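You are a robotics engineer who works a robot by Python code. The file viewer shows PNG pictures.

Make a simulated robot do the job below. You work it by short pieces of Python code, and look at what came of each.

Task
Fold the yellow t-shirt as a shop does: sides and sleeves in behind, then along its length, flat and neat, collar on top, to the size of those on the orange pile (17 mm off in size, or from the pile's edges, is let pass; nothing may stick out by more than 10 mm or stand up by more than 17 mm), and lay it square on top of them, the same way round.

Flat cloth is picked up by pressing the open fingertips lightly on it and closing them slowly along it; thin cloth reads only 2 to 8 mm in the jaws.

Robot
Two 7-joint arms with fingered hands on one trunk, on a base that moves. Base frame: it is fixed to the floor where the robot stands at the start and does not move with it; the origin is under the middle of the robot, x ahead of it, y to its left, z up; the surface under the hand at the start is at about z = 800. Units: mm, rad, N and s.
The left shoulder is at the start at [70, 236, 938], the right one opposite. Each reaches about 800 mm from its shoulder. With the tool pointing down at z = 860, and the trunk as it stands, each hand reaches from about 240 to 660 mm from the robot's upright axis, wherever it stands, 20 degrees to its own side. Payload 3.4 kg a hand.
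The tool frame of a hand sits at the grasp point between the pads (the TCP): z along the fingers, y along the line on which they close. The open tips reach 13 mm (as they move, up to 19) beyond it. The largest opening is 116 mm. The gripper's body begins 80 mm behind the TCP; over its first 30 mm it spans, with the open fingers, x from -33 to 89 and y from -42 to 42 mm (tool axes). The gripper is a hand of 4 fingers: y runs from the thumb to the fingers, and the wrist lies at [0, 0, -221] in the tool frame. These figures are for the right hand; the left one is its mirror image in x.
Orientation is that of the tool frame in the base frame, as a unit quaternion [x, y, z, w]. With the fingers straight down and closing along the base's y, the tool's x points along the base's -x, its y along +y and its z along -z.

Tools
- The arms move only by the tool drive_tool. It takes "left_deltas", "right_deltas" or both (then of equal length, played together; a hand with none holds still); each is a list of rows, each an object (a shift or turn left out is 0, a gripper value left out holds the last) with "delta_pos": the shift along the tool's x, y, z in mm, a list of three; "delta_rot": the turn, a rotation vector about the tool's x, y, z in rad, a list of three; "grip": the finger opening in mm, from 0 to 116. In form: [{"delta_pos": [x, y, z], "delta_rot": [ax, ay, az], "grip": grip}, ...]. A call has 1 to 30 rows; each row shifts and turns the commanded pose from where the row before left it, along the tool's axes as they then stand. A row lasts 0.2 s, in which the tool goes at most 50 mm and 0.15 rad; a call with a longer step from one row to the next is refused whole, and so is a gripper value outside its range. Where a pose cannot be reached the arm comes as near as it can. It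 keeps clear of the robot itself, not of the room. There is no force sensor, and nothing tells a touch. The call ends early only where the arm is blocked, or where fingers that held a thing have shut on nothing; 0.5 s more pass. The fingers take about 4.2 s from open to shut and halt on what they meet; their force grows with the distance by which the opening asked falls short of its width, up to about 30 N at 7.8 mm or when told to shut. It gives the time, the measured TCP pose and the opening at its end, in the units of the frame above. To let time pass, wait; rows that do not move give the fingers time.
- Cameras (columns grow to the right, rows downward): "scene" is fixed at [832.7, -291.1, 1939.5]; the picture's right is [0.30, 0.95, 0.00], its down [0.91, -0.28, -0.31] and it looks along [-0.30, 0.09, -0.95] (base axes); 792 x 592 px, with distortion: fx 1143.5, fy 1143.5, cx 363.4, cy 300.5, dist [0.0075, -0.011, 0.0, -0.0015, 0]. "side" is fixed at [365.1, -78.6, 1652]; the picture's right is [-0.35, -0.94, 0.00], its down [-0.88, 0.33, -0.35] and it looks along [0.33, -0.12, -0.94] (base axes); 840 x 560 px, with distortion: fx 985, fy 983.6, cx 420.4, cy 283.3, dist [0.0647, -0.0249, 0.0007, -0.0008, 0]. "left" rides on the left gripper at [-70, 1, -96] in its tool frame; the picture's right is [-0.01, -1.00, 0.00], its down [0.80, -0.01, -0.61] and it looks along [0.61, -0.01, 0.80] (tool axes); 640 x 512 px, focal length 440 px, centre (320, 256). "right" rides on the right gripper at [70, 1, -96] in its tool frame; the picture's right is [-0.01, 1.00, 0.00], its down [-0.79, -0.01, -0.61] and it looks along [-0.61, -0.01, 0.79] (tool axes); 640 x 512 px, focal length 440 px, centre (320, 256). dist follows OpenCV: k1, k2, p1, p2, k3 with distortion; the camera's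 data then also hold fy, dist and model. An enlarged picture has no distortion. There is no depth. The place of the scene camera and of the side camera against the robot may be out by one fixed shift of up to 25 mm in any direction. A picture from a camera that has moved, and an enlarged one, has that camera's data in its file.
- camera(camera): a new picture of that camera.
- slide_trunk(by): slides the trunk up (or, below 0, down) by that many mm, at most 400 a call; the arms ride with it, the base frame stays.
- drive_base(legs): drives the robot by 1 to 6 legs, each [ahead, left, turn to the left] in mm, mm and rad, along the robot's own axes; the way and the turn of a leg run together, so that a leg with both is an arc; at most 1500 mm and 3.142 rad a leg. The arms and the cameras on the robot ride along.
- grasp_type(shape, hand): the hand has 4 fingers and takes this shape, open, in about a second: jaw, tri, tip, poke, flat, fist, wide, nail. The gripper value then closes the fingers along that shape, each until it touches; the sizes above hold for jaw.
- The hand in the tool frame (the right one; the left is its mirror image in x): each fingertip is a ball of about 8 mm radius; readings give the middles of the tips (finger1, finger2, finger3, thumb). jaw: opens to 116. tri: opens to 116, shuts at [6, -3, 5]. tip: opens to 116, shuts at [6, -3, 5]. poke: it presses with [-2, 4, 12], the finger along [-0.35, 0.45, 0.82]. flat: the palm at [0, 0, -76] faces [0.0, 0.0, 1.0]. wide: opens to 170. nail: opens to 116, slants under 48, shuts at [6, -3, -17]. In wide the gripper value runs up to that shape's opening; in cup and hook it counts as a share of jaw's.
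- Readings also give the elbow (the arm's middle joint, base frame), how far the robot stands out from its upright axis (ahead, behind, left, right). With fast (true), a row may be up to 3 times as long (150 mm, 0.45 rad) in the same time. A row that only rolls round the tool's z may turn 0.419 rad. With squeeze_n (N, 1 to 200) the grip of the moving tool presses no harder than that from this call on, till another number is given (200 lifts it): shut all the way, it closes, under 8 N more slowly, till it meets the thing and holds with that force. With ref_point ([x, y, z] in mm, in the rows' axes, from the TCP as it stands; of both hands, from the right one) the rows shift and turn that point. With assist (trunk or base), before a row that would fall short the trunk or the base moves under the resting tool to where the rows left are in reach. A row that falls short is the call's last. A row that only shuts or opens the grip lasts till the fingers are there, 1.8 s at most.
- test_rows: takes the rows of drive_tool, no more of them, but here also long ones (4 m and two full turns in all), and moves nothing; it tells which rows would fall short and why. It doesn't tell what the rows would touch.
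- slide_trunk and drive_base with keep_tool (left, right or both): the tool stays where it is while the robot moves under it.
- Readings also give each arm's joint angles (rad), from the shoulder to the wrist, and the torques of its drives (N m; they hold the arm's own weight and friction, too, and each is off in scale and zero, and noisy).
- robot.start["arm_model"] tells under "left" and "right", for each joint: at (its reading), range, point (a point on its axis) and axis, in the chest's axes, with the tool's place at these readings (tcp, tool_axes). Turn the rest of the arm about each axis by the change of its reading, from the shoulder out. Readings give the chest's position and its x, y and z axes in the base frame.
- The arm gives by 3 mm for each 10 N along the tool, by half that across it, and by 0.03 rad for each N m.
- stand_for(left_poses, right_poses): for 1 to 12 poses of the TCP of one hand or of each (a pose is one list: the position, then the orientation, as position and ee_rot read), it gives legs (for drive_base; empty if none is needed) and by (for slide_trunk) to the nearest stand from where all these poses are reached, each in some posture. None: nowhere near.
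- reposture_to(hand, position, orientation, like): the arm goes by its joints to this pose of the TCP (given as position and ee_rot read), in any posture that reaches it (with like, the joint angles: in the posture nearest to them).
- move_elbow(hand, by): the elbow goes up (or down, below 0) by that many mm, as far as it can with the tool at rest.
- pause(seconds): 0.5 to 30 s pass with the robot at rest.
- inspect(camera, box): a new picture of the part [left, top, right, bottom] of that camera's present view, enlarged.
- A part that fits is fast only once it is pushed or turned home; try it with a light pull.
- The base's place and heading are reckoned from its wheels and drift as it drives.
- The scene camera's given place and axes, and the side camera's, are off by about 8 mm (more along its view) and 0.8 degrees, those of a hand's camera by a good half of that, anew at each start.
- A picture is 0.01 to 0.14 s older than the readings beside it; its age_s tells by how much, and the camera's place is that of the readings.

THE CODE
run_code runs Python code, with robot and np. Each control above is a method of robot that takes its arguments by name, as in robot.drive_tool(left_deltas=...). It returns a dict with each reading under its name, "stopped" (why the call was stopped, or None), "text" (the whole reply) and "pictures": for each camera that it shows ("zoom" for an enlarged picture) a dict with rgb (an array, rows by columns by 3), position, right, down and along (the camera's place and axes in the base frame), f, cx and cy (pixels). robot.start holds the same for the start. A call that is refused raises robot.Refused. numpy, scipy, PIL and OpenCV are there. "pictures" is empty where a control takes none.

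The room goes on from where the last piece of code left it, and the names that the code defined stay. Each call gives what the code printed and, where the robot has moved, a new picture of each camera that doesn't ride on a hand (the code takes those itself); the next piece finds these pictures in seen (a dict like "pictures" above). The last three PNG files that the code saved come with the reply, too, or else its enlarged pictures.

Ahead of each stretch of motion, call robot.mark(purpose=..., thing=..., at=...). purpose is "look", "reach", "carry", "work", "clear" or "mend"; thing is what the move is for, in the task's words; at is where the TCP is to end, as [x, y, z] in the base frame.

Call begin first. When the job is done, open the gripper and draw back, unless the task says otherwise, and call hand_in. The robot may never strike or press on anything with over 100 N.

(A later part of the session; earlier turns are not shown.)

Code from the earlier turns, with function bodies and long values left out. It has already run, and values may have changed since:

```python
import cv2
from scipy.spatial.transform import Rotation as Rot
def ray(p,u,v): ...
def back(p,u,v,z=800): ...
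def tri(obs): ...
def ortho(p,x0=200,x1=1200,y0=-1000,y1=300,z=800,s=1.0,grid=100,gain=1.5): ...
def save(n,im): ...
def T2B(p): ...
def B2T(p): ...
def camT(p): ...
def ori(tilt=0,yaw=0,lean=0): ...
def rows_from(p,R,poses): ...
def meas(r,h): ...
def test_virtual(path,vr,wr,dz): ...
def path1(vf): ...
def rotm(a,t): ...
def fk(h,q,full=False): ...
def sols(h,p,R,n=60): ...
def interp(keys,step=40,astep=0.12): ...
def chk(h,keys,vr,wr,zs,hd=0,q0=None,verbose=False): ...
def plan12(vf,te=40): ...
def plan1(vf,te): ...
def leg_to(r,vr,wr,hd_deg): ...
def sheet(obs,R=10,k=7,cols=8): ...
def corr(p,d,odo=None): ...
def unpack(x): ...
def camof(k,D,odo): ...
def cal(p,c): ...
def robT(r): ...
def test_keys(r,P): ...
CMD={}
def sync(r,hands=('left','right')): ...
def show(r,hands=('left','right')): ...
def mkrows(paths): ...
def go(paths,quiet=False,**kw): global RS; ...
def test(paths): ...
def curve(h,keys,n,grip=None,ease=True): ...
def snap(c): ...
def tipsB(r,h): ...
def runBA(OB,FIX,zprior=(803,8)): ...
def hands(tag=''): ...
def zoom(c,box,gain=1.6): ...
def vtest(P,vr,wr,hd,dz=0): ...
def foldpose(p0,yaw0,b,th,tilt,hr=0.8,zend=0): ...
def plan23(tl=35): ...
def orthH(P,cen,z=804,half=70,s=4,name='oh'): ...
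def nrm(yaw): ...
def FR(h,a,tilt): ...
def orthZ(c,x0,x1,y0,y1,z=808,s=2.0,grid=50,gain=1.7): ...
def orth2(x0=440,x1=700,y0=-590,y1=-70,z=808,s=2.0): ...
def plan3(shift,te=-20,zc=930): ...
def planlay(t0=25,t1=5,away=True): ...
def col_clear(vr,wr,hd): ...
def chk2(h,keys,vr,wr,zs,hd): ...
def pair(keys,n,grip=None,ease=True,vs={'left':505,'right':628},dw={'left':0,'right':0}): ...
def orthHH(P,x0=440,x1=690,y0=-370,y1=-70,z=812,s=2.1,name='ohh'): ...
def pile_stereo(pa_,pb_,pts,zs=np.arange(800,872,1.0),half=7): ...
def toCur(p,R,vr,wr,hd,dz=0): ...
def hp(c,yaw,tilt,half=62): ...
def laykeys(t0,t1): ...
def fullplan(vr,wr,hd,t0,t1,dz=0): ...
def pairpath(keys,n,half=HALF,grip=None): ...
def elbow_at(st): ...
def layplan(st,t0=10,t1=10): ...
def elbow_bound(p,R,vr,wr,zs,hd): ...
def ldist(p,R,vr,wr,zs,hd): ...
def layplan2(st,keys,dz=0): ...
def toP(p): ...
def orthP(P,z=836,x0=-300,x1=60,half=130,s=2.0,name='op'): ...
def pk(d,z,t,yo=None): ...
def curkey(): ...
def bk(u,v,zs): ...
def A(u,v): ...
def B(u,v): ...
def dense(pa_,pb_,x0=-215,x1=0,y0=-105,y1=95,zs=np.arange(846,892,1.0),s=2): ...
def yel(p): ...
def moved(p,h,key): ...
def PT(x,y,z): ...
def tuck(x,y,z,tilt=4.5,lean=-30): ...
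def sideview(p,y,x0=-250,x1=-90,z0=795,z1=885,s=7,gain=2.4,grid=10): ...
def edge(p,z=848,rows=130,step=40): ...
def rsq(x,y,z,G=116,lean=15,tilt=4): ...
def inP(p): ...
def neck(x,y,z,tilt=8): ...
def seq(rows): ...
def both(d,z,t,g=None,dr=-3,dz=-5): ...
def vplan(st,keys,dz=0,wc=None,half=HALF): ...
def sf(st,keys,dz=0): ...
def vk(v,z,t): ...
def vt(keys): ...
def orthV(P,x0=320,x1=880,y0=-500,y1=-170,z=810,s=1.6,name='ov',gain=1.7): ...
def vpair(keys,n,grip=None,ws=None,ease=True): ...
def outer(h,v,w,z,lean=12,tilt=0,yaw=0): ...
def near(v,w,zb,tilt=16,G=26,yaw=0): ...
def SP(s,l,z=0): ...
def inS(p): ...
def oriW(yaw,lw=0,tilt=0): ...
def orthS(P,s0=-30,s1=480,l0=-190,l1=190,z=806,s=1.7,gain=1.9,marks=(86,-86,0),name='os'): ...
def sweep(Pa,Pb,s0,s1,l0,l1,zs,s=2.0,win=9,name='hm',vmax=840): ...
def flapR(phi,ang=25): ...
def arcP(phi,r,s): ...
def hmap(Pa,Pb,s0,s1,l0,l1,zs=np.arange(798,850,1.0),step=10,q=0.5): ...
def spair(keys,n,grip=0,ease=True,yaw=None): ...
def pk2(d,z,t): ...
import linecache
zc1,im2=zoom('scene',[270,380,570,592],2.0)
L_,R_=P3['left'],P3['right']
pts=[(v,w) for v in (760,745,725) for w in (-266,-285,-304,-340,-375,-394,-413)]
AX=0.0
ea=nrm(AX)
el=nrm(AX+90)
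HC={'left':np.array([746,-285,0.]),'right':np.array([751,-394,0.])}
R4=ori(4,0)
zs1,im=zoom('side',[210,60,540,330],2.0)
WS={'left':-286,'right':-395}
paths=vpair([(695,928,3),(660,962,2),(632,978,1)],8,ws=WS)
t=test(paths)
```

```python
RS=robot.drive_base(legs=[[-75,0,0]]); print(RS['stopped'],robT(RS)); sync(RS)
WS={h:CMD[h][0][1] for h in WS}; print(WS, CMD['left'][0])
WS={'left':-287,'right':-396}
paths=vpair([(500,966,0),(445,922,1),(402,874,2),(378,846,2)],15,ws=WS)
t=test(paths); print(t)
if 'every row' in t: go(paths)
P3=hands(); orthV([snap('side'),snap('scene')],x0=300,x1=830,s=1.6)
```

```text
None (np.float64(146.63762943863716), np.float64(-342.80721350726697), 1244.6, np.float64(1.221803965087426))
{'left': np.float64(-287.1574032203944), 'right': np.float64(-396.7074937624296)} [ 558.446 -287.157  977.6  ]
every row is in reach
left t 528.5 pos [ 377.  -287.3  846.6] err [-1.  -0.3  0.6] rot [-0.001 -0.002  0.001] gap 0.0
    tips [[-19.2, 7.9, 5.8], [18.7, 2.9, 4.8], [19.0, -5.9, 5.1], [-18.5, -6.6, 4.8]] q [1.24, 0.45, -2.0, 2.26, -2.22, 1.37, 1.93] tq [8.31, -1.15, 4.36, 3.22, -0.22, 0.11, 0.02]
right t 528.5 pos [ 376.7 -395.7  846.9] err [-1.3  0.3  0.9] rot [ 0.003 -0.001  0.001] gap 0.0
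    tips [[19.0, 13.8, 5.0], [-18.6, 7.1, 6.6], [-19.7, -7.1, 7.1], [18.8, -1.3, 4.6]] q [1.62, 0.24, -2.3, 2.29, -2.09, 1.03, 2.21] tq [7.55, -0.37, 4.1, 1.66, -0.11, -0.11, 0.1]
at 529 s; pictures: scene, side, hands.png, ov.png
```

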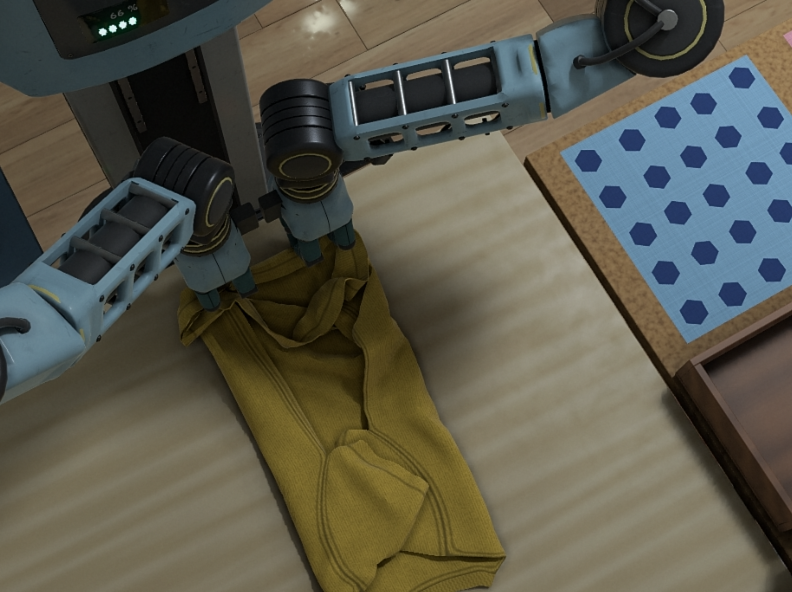

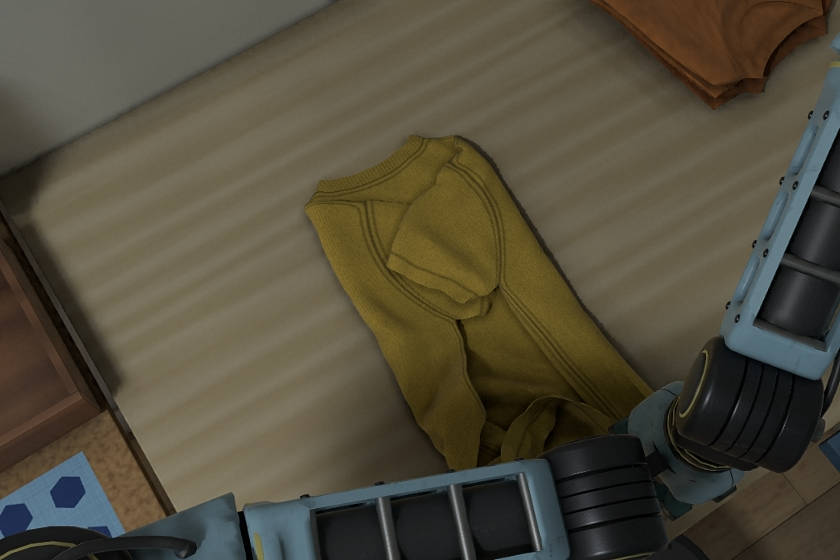

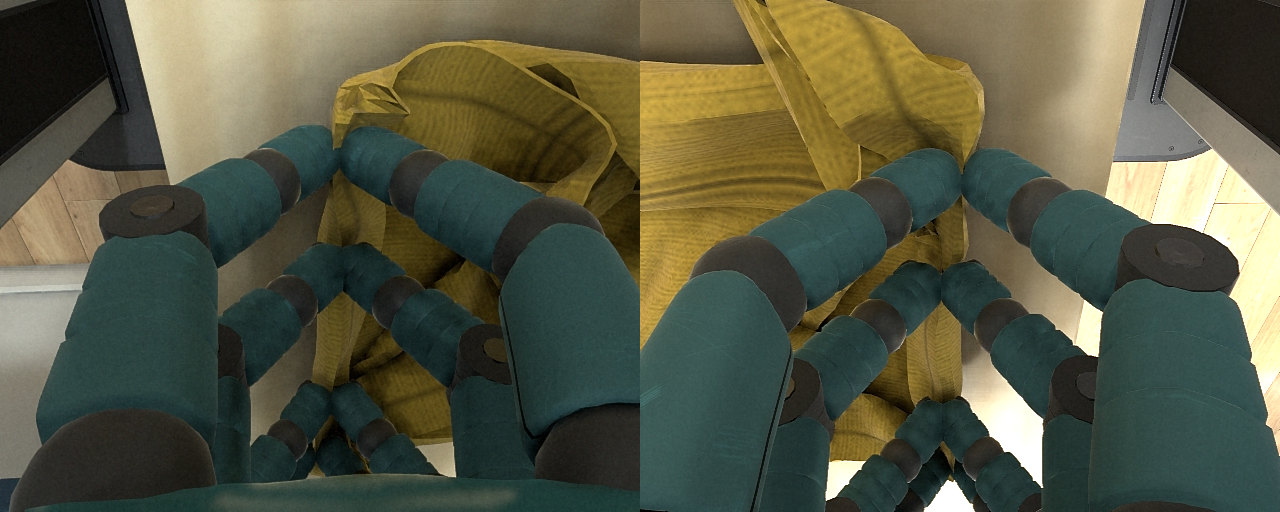

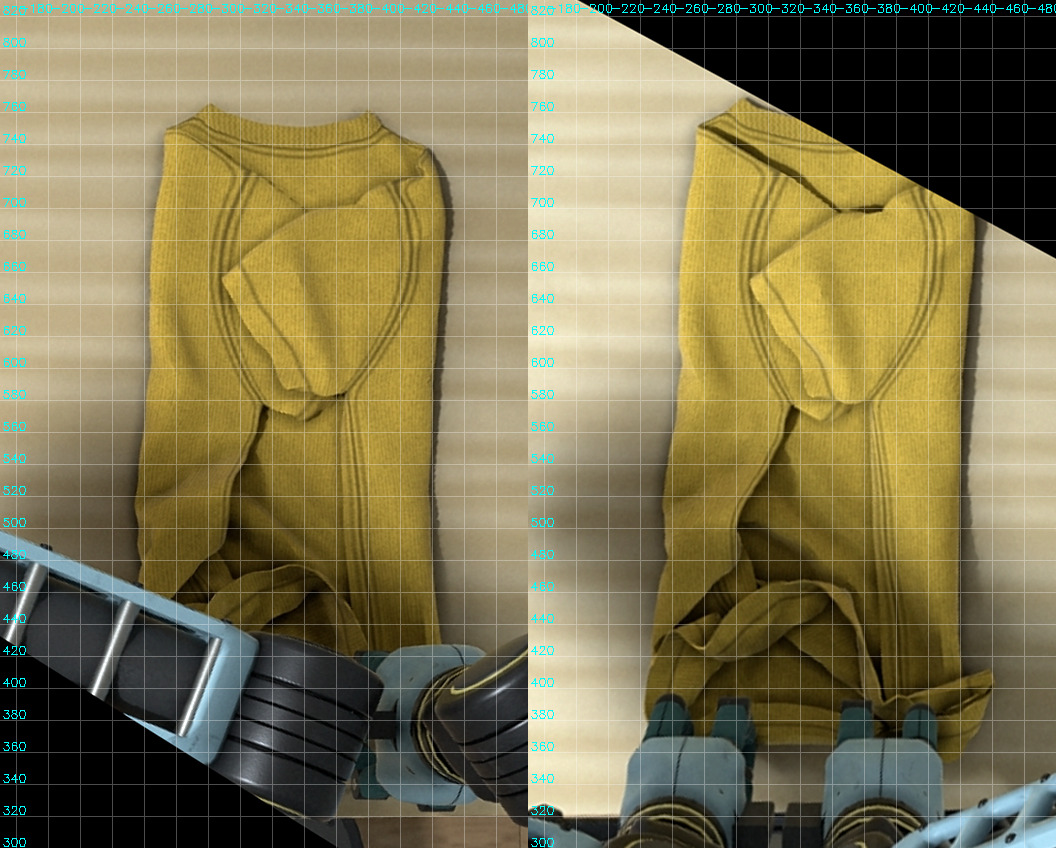

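```python
zc1,im2=zoom('scene',[165,205,425,400],2.2); save('zc',im2)
zs1,im=zoom('side',[410,310,680,490],2.6); save('zb',im)
```

```text
at 529 s; pictures: zc.png, zb.png
```

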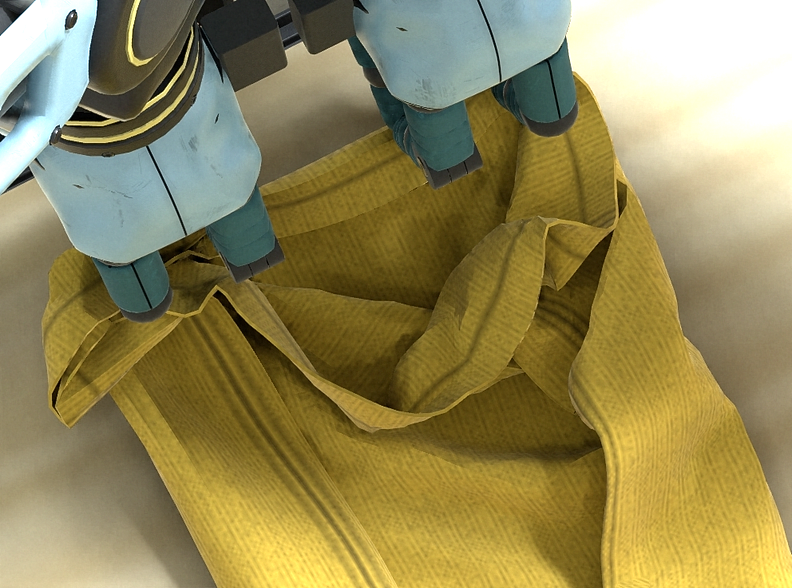

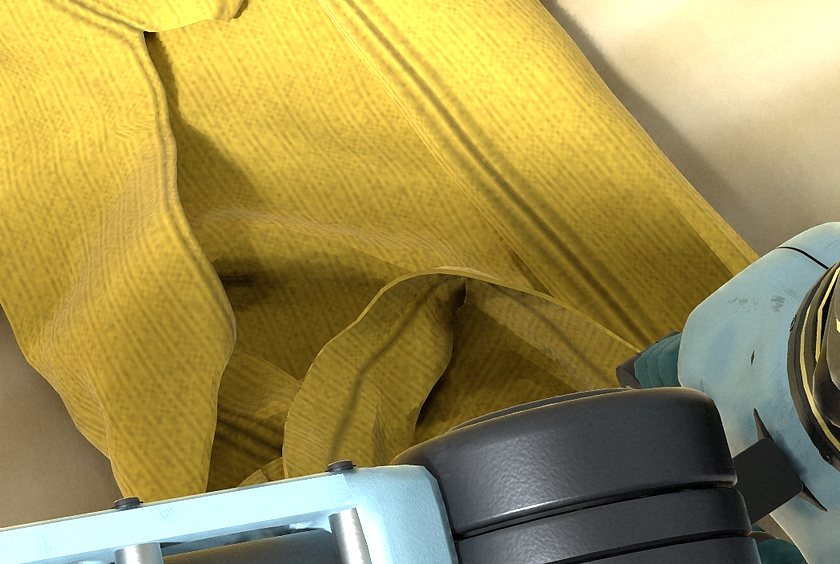

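```python
def tl(keys,st=None,dz=0):
    P={h:[([v,WS[h],z],ori(t,0)) for v,z,t in keys] for h in WS}
    if st: P={h:[toCur(*k,*st,dz) for k in P[h]] for h in P}
    return test(P)[:600]
for k in ([(330,840,-5)],[(330,840,-8),(290,836,-15)],[(330,840,-8),(290,836,-18),(260,834,-25)],[(330,840,-8),(290,836,-18),(230,832,-32)]):
    print(k,tl(k)); print()
print(RS['text'][:1500])
```

```text
[(330, 840, -5)] every row is in reach

[(330, 840, -8), (290, 836, -15)] every row is in reach

[(330, 840, -8), (290, 836, -18), (260, 834, -25)] every row is in reach

[(330, 840, -8), (290, 836, -18), (230, 832, -32)] every row is in reach

time: 528.5
left_position: [429.6, -200.4, 846.6]
left_ee_rot: [0.779, -0.627, 0.012, -0.014]
left_finger_gap: 0.0
left_shape: jaw
left_fingertips: [[-19.2, 7.9, 5.8], [18.7, 2.9, 4.8], [19.0, -5.9, 5.1], [-18.5, -6.6, 4.8]]
left_joint angles: [1.237, 0.454, -2.0, 2.265, -2.222, 1.368, 1.934]
left_joint torques: [8.31, -1.15, 4.36, 3.22, -0.22, 0.11, 0.02]
left_elbow: [437.0, 91.0, 1149.0]
right_position: [452.4, -306.4, 846.9]
right_ee_rot: [0.779, -0.627, 0.01, -0.015]
right_finger_gap: 0.0
right_shape: jaw
right_fingertips: [[19.0, 13.8, 5.0], [-18.6, 7.1, 6.6], [-19.7, -7.1, 7.1], [18.8, -1.3, 4.6]]
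right_joint angles: [1.625, 0.236, -2.299, 2.286, -2.086, 1.031, 2.211]
right_joint torques: [7.55, -0.37, 4.1, 1.66, -0.11, -0.11, 0.1]
right_elbow: [612.0, -496.0, 1240.0]
left joints allow a turn about the tool's z of: [4.887, -1.745]
right joints allow a turn about the tool's z of: [1.745, -2.618]
trunk travel left (down, up): [-751.0, 189.0]
robot x, y, heading: [216.3, -303.7, 0.236]
stands out: [410.0, 260.0, 400.0, 350.0]
chest position: [217.0, -304.2, 1244.9]
chest axes: [[0.9722, 0.2343, -0.0022], [-0.2343, 0.9722, -0.0001], [0.0021, 0.0007, 1.0]]
at 529 s; pictures: scene, side
```

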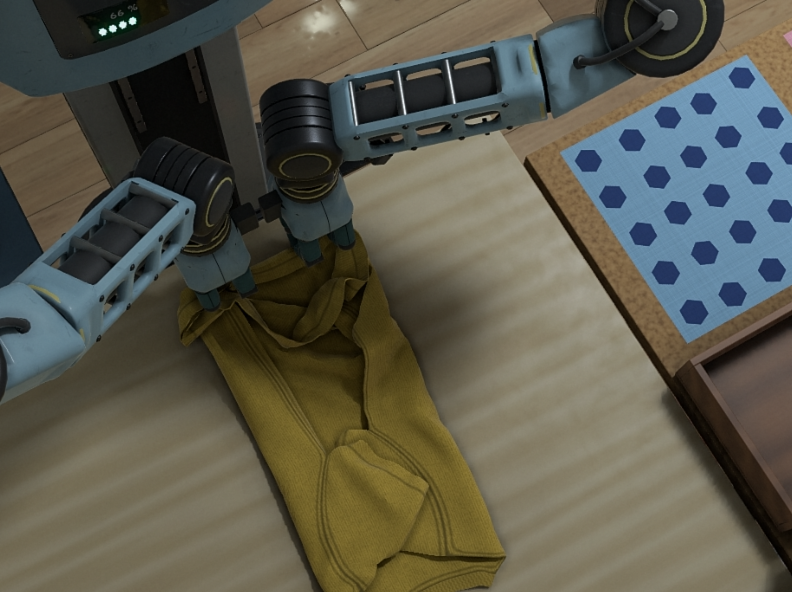

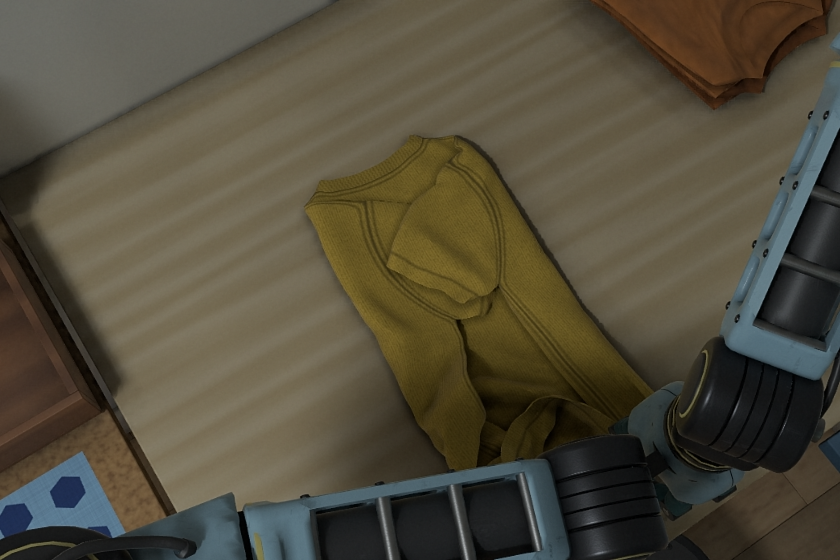

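```python
for k in ([(330,836,-3),(290,825,-10),(235,812,-20)],[(330,836,-3),(290,825,-10),(235,812,-25)]):
    print(k,tl(k)); print()
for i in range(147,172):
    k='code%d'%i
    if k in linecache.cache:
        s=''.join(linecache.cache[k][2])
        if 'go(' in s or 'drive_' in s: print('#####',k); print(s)
```

```text
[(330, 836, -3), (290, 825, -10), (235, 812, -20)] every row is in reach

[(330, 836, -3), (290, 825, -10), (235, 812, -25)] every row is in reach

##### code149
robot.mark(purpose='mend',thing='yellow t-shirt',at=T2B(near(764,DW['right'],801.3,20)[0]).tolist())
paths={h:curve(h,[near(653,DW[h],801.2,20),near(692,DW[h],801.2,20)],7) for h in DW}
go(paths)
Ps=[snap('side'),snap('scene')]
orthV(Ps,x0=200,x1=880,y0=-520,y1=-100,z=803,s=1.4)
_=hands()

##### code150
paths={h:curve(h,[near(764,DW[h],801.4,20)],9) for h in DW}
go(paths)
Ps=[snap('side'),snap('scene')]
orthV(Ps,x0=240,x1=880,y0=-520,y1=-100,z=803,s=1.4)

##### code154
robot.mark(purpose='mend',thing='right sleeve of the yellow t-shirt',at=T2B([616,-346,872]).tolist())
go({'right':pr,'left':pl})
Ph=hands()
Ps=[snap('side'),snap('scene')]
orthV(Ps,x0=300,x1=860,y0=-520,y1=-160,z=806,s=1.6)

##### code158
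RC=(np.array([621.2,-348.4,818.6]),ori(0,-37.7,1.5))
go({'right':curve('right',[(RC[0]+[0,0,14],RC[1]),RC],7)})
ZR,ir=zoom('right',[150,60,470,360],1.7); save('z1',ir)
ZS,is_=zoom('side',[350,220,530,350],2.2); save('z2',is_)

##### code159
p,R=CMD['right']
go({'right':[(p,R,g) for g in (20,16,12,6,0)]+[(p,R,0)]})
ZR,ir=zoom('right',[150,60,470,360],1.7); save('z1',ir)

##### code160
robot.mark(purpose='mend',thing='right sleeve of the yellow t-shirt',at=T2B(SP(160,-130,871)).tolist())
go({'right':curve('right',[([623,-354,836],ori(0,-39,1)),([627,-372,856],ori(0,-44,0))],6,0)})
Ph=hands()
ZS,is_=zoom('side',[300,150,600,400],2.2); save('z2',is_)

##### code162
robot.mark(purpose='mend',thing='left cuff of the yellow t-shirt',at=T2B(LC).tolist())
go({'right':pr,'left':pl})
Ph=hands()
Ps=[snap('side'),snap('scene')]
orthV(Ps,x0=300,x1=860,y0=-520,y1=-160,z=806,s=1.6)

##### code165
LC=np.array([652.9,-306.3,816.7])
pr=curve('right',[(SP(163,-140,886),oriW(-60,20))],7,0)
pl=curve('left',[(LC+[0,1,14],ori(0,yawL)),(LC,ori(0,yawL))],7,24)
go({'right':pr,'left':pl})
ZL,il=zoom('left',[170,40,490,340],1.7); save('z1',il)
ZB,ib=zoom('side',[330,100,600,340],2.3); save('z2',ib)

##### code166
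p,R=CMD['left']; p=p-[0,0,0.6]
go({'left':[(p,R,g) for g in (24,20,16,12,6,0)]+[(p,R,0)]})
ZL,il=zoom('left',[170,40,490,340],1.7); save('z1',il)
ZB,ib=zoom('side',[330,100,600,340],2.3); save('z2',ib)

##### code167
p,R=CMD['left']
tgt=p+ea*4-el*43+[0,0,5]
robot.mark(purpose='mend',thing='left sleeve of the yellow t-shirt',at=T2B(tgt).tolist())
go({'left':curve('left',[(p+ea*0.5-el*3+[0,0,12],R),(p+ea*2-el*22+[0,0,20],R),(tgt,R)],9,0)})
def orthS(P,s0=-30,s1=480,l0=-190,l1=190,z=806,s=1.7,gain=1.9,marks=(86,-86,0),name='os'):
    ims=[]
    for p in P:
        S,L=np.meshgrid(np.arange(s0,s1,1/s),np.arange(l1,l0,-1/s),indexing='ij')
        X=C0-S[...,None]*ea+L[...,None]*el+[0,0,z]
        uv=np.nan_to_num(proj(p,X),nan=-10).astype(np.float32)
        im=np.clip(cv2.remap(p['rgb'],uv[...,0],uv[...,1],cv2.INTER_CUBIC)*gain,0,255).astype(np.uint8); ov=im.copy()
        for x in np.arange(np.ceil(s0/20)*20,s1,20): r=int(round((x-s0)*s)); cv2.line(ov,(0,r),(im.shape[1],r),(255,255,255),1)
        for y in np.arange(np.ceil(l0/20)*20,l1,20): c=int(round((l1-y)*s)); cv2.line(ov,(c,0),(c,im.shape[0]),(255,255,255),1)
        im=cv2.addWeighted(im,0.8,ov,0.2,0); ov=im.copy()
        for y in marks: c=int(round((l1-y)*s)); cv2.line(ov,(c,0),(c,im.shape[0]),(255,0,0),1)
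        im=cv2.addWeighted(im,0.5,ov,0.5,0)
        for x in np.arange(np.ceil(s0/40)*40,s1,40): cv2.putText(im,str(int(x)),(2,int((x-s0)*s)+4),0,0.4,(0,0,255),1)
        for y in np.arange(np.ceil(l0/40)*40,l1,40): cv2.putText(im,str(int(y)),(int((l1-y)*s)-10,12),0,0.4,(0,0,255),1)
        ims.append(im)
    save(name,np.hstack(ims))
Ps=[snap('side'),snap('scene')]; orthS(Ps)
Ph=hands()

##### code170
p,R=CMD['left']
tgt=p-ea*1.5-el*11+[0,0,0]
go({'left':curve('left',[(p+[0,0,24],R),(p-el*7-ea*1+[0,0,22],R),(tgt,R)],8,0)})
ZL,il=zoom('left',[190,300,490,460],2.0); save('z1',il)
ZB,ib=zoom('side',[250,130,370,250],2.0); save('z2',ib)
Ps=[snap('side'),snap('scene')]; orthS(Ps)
at 529 s; pictures: scene, side
```

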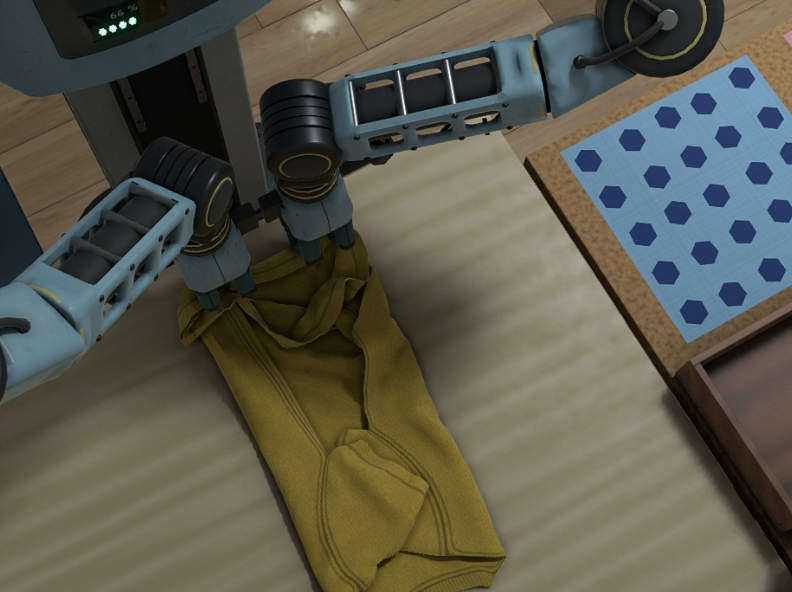

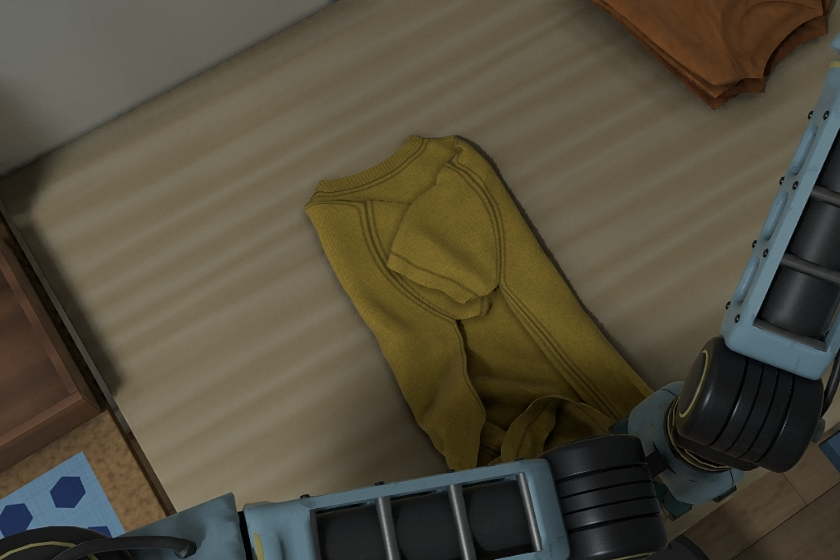

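```python
robot.mark(purpose='mend',thing='yellow t-shirt, let the hem hang over the edge to open it',at=T2B([238,-287,812]).tolist())
paths=vpair([(335,836,-3),(290,826,-11),(238,812,-21)],14,ws=WS)
t=test(paths); print(t)
if 'every row' in t: go(paths)
P3=hands(); orthV([snap('side'),snap('scene')],x0=180,x1=700,s=1.6)
```

```text
every row is in reach
left t 532.7 pos [ 236.6 -286.5  812. ] err [-1.4  0.5  0. ] rot [-0.001 -0.    -0.001] gap 0.0
    tips [[-19.2, 7.9, 5.8], [18.7, 2.9, 4.8], [19.0, -5.9, 5.1], [-19.3, -6.0, 5.1]] q [1.02, 0.42, -2.08, 2.23, -2.08, 1.25, 1.91] tq [6.61, -1.05, 3.69, 4.49, 0.52, 0.0, 0.02]
right t 532.7 pos [ 236.4 -395.8  812.5] err [-1.6  0.2  0.5] rot [-0.002 -0.004  0.003] gap 0.0
    tips [[19.0, 13.8, 5.0], [-18.6, 7.1, 6.6], [-19.7, -7.1, 7.1], [18.8, -1.3, 4.6]] q [1.37, 0.17, -2.35, 2.24, -1.97, 0.89, 2.17] tq [6.66, -0.76, 3.88, 2.91, 0.23, -0.29, 0.09]
at 534 s; pictures: scene, side, hands.png, ov.png
```

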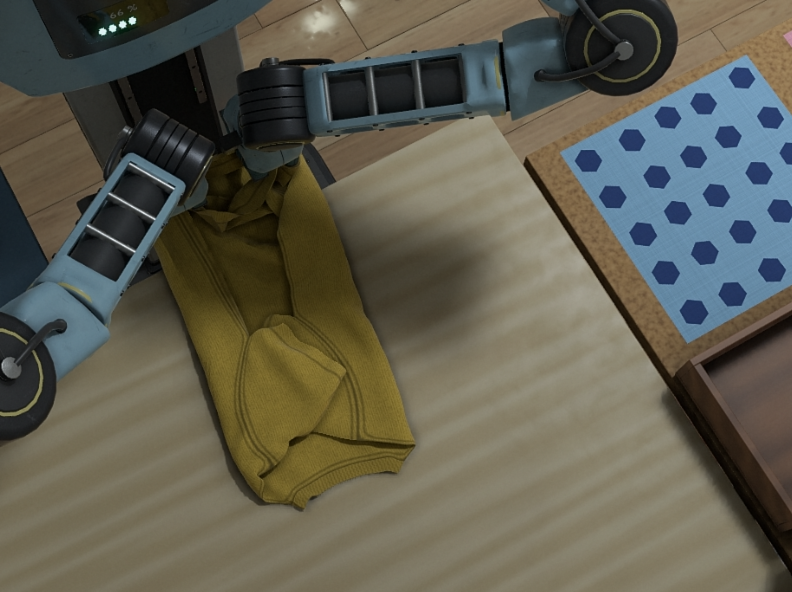

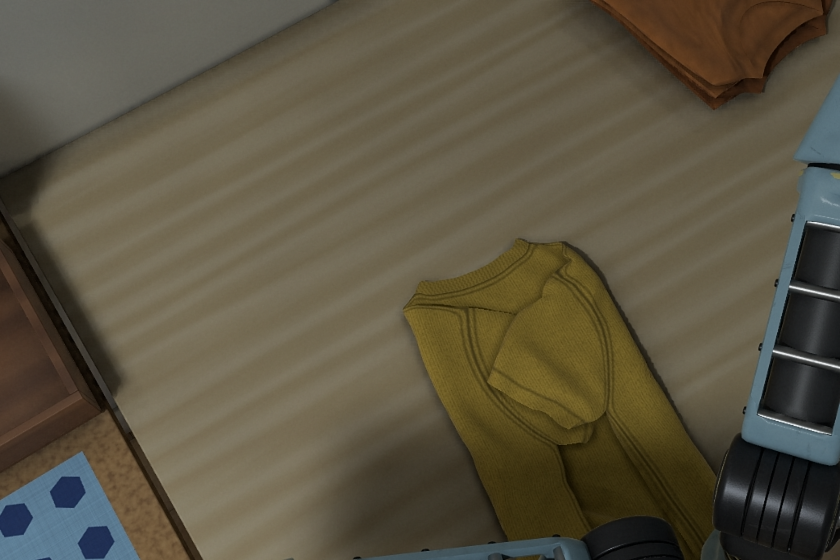

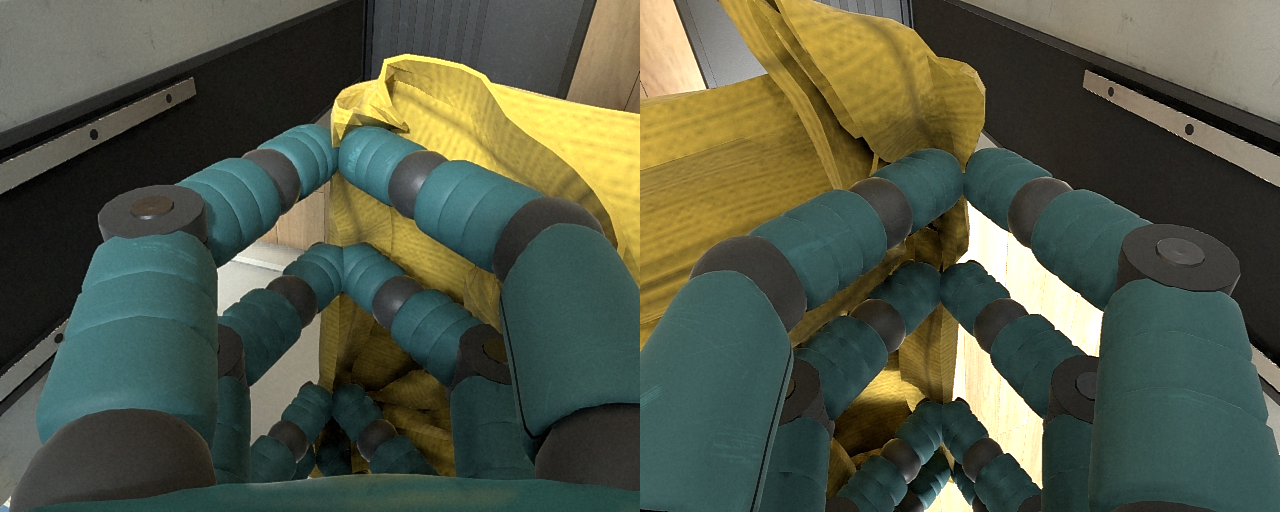

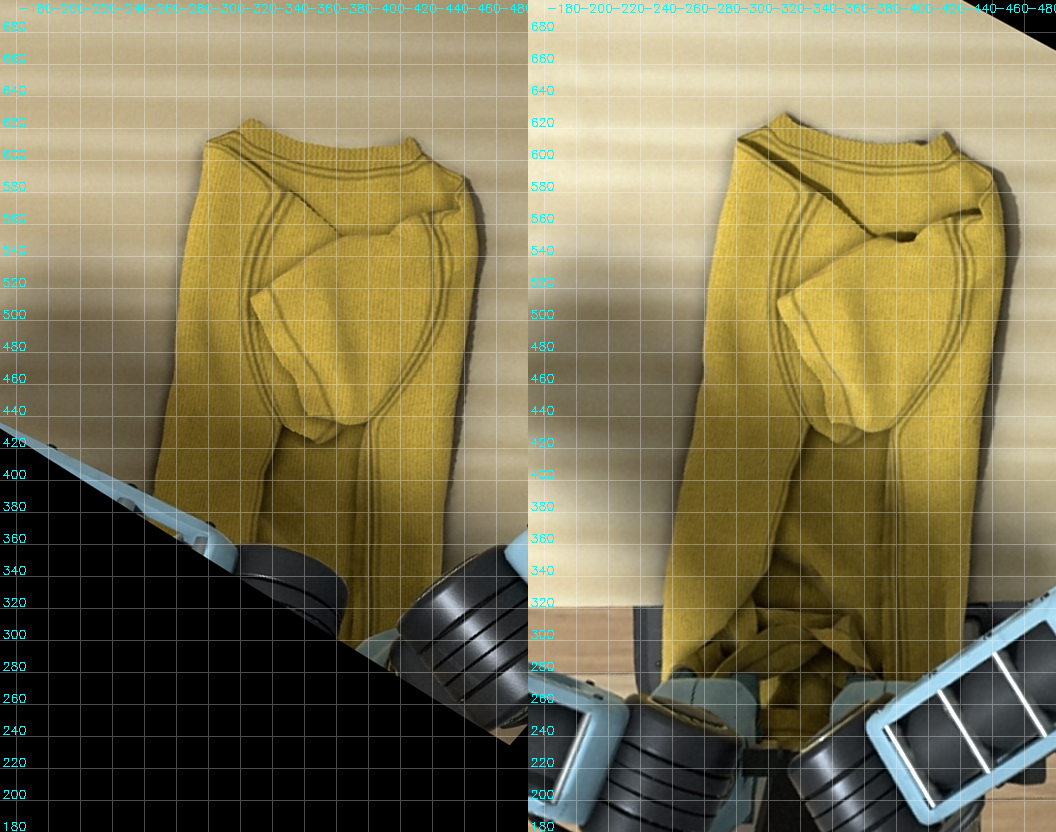

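```python
PIN=near(586,-358,801.5,20,26,-4)
robot.mark(purpose='mend',thing='yellow t-shirt, pin its upper back',at=T2B(PIN[0]).tolist())
CM0=dict(CMD)
pl=[([v,-287,z],ori(t,0),26) for v,z,t in ((237,812,-21),(236,812,-21),(235,814,-21),(234,819,-21),(235,830,-20),(241,848,-18))]
CMD['left']=pl[-1][:2]
pl+=curve('left',[([300,-285,885],ori(-8,0)),([440,-295,895],ori(6,-1)),near(570,-352,848,18,26,-4),near(586,-358,818,20,26,-4),PIN],20,26)
CMD.update(CM0)
t=test({'left':pl}); print(t)
if 'every row' in t: go({'left':pl})
P3=hands()
```

```text
every row is in reach
left t 541.3 pos [ 602.2 -359.3  822.8] err [-1.8 -0.1  1.4] rot [-0.     0.001  0.003] gap 25.1
    tips [[-18.3, 20.7, 4.7], [19.7, 21.0, 5.0], [19.5, -21.1, 4.0], [-18.9, -20.5, 5.5]] q [1.26, 0.18, -1.91, 1.55, -2.26, 1.16, 1.54] tq [11.38, -1.07, 5.12, 0.7, -0.53, -0.06, -0.02]
at 542 s; pictures: scene, side, hands.png
```

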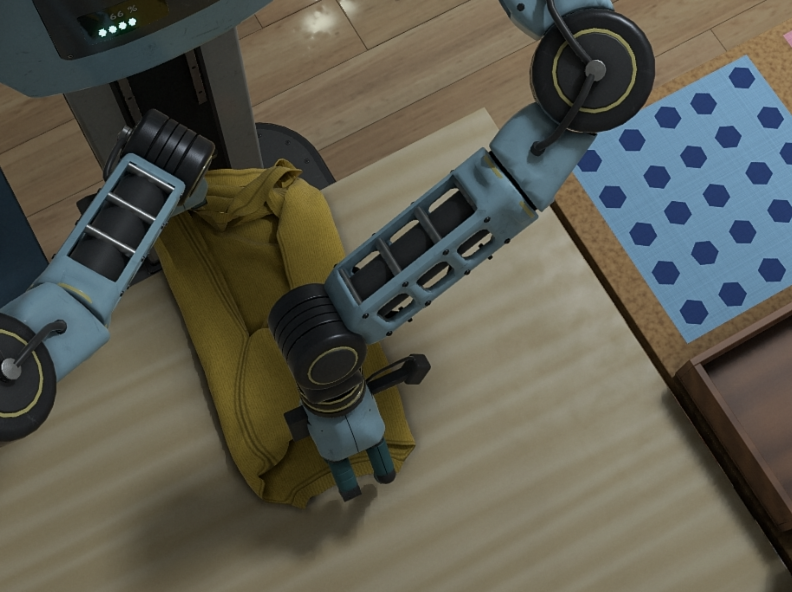

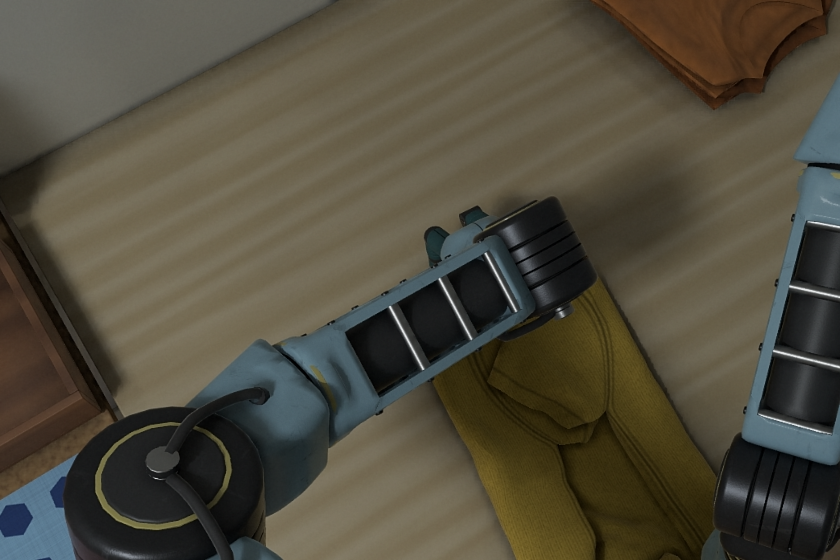

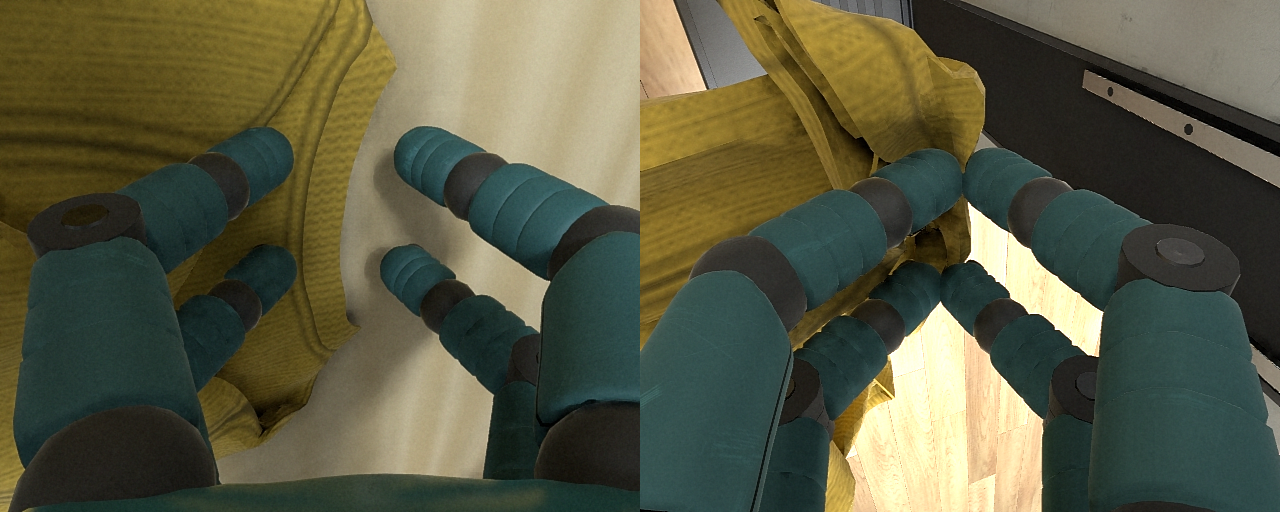

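```python
robot.mark(purpose='mend',thing='yellow t-shirt, let go of the hem',at=T2B([240,-402,850]).tolist())
pr=[([v,w,z],ori(t,0),26) for v,w,z,t in ((237,-396,812,-21),(236,-396,812,-21),(235,-396,814,-21),(234,-397,819,-21),(234,-399,828,-20),(236,-402,840,-19),(240,-405,850,-18))]
t=test({'right':pr}); print(t)
if 'every row' in t: go({'right':pr})
P3=hands()
zc1,im2=zoom('scene',[130,110,390,305],2.2); save('zc',im2)
```

```text
every row is in reach
right t 545.0 pos [ 238.2 -405.4  849.9] err [-1.8 -0.4 -0.1] rot [-0.002 -0.004 -0.001] gap 25.3
    tips [[19.7, 21.3, 5.3], [-19.1, 20.8, 4.6], [-18.9, -20.7, 5.6], [19.2, -21.7, 4.6]] q [1.46, 0.2, -2.31, 2.39, -1.99, 0.96, 2.27] tq [6.36, -0.89, 3.76, 2.72, 0.04, -0.17, 0.1]
at 547 s; pictures: scene, side, hands.png, zc.png
```

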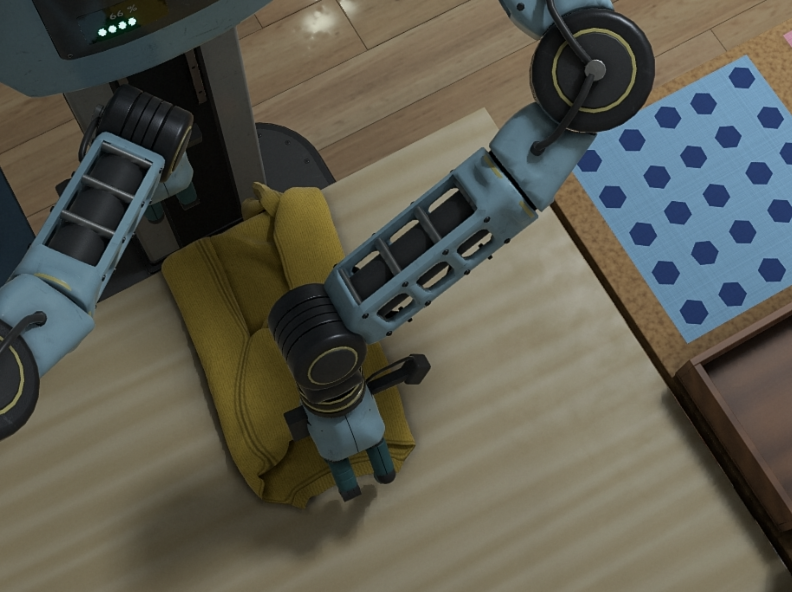

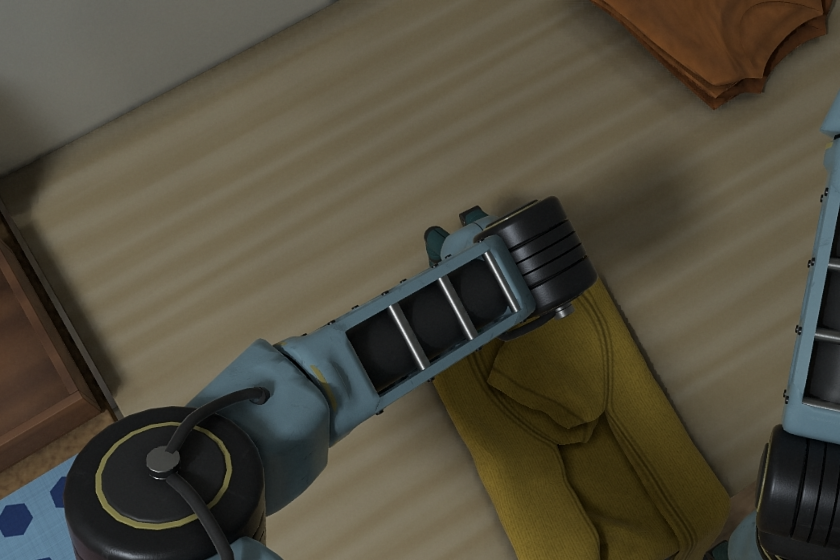

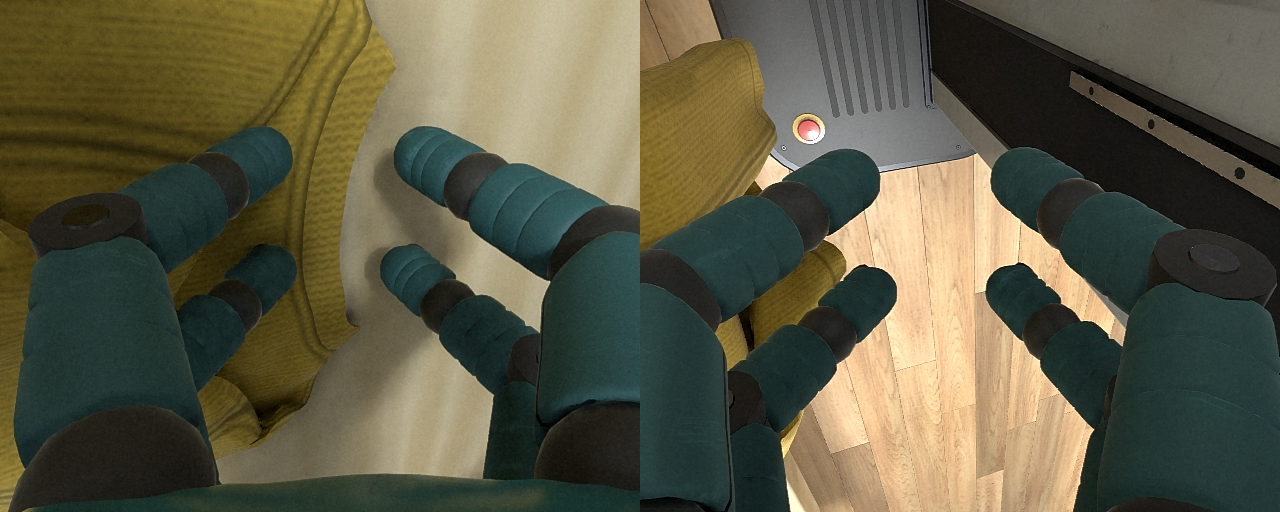

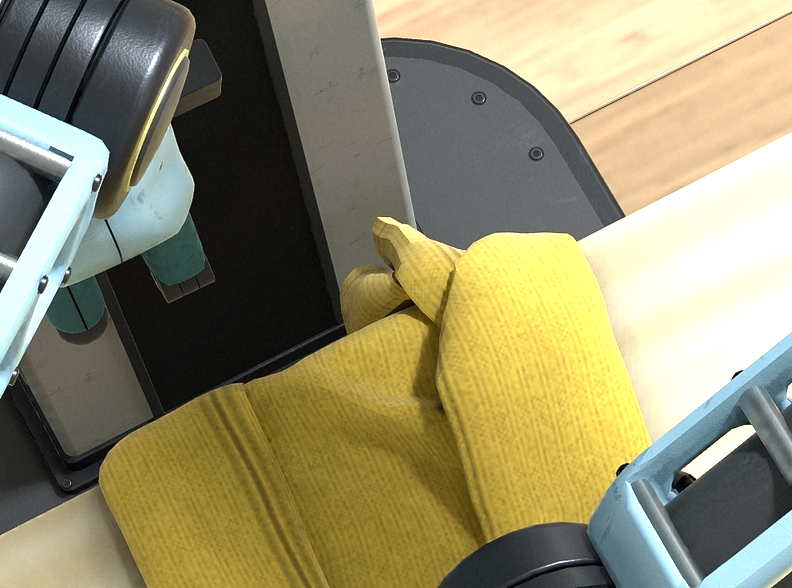

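```python
def oriT(yaw,tw): return Rot.from_euler('y',-tw,degrees=True).as_matrix()@ori(0,yaw)
def campose(h,p,R):
    sg=1 if h=='right' else -1
    return p+R@[70*sg,1,-96], R@[-0.61*sg,-0.01,0.79]
for p,yaw,tw in (([250,-385,815],-55,-12),([245,-375,810],-65,-15),([255,-390,815],-50,-8),([240,-370,800],-70,-20)):
    R=oriT(yaw,tw); c,a=campose('right',np.array(p,float),R); d=np.array([305,-325,735])-c
    print(p,yaw,tw,c.round(),a.round(2),np.degrees(np.arccos(a@d/np.linalg.norm(d))).round(), test({'right':curve('right',[(p,R)],8,60)})[:200])
```

```text
[250, -385, 815] -55 -12 [ 213. -424.  921.] [ 0.33  0.34 -0.88] 8.0 every row is in reach
[245, -375, 810] -65 -15 [ 208. -404.  919.] [ 0.33  0.25 -0.91] 10.0 every row is in reach
[255, -390, 815] -50 -8 [ 215. -434.  918.] [ 0.36  0.38 -0.85] 7.0 every row is in reach
[240, -370, 800] -70 -20 [ 211. -393.  913.] [ 0.27  0.2  -0.94] 14.0 every row is in reach
at 547 s; pictures: scene, side
```

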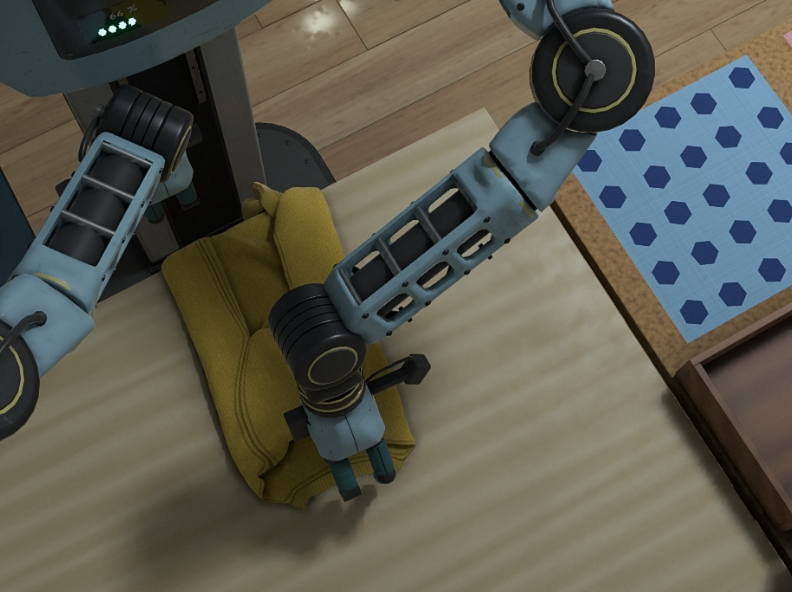

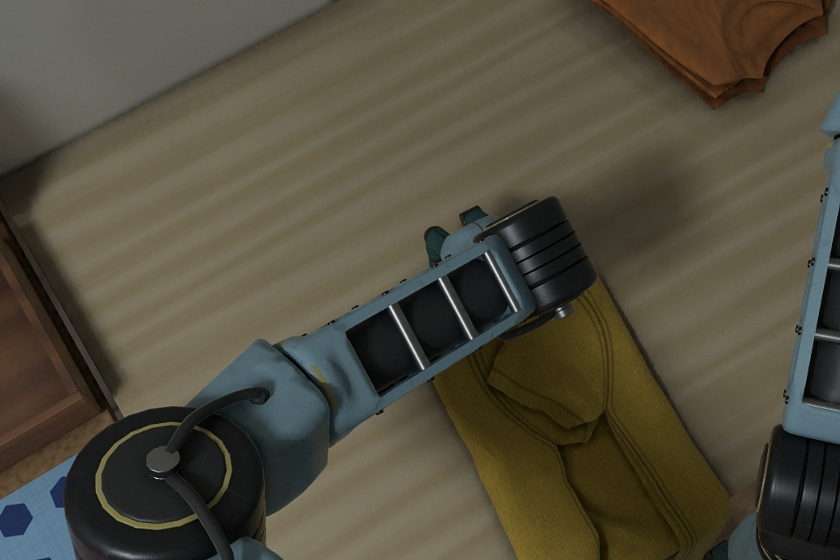

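```python
pL=np.array([236,-382,805.]); RL=oriT(-58,-13)
robot.mark(purpose='look',thing='hanging hem of the yellow t-shirt',at=T2B(pL).tolist())
pr=curve('right',[(pL,RL)],11,66)
t=test({'right':pr}); print(t)
if 'every row' in t: go({'right':pr})
Rr=snap('right'); save('r',cv2.resize(np.clip(Rr['rgb']*1.5,0,255).astype(np.uint8),None,fx=1.6,fy=1.6))
```

```text
every row is in reach
right t 549.2 pos [ 234.4 -381.8  804.9] err [-1.6  0.2 -0.1] rot [0.001 0.003 0.001] gap 65.4
    tips [[19.6, 40.4, 4.6], [-18.9, 39.7, 5.1], [-19.4, -41.3, 4.8], [18.7, -40.9, 5.6]] q [0.77, 0.43, -1.96, 2.24, -2.38, 1.46, 2.99] tq [4.75, -0.85, 3.1, 4.05, 0.15, -0.25, 0.02]
at 549 s; pictures: scene, side, r.png
```

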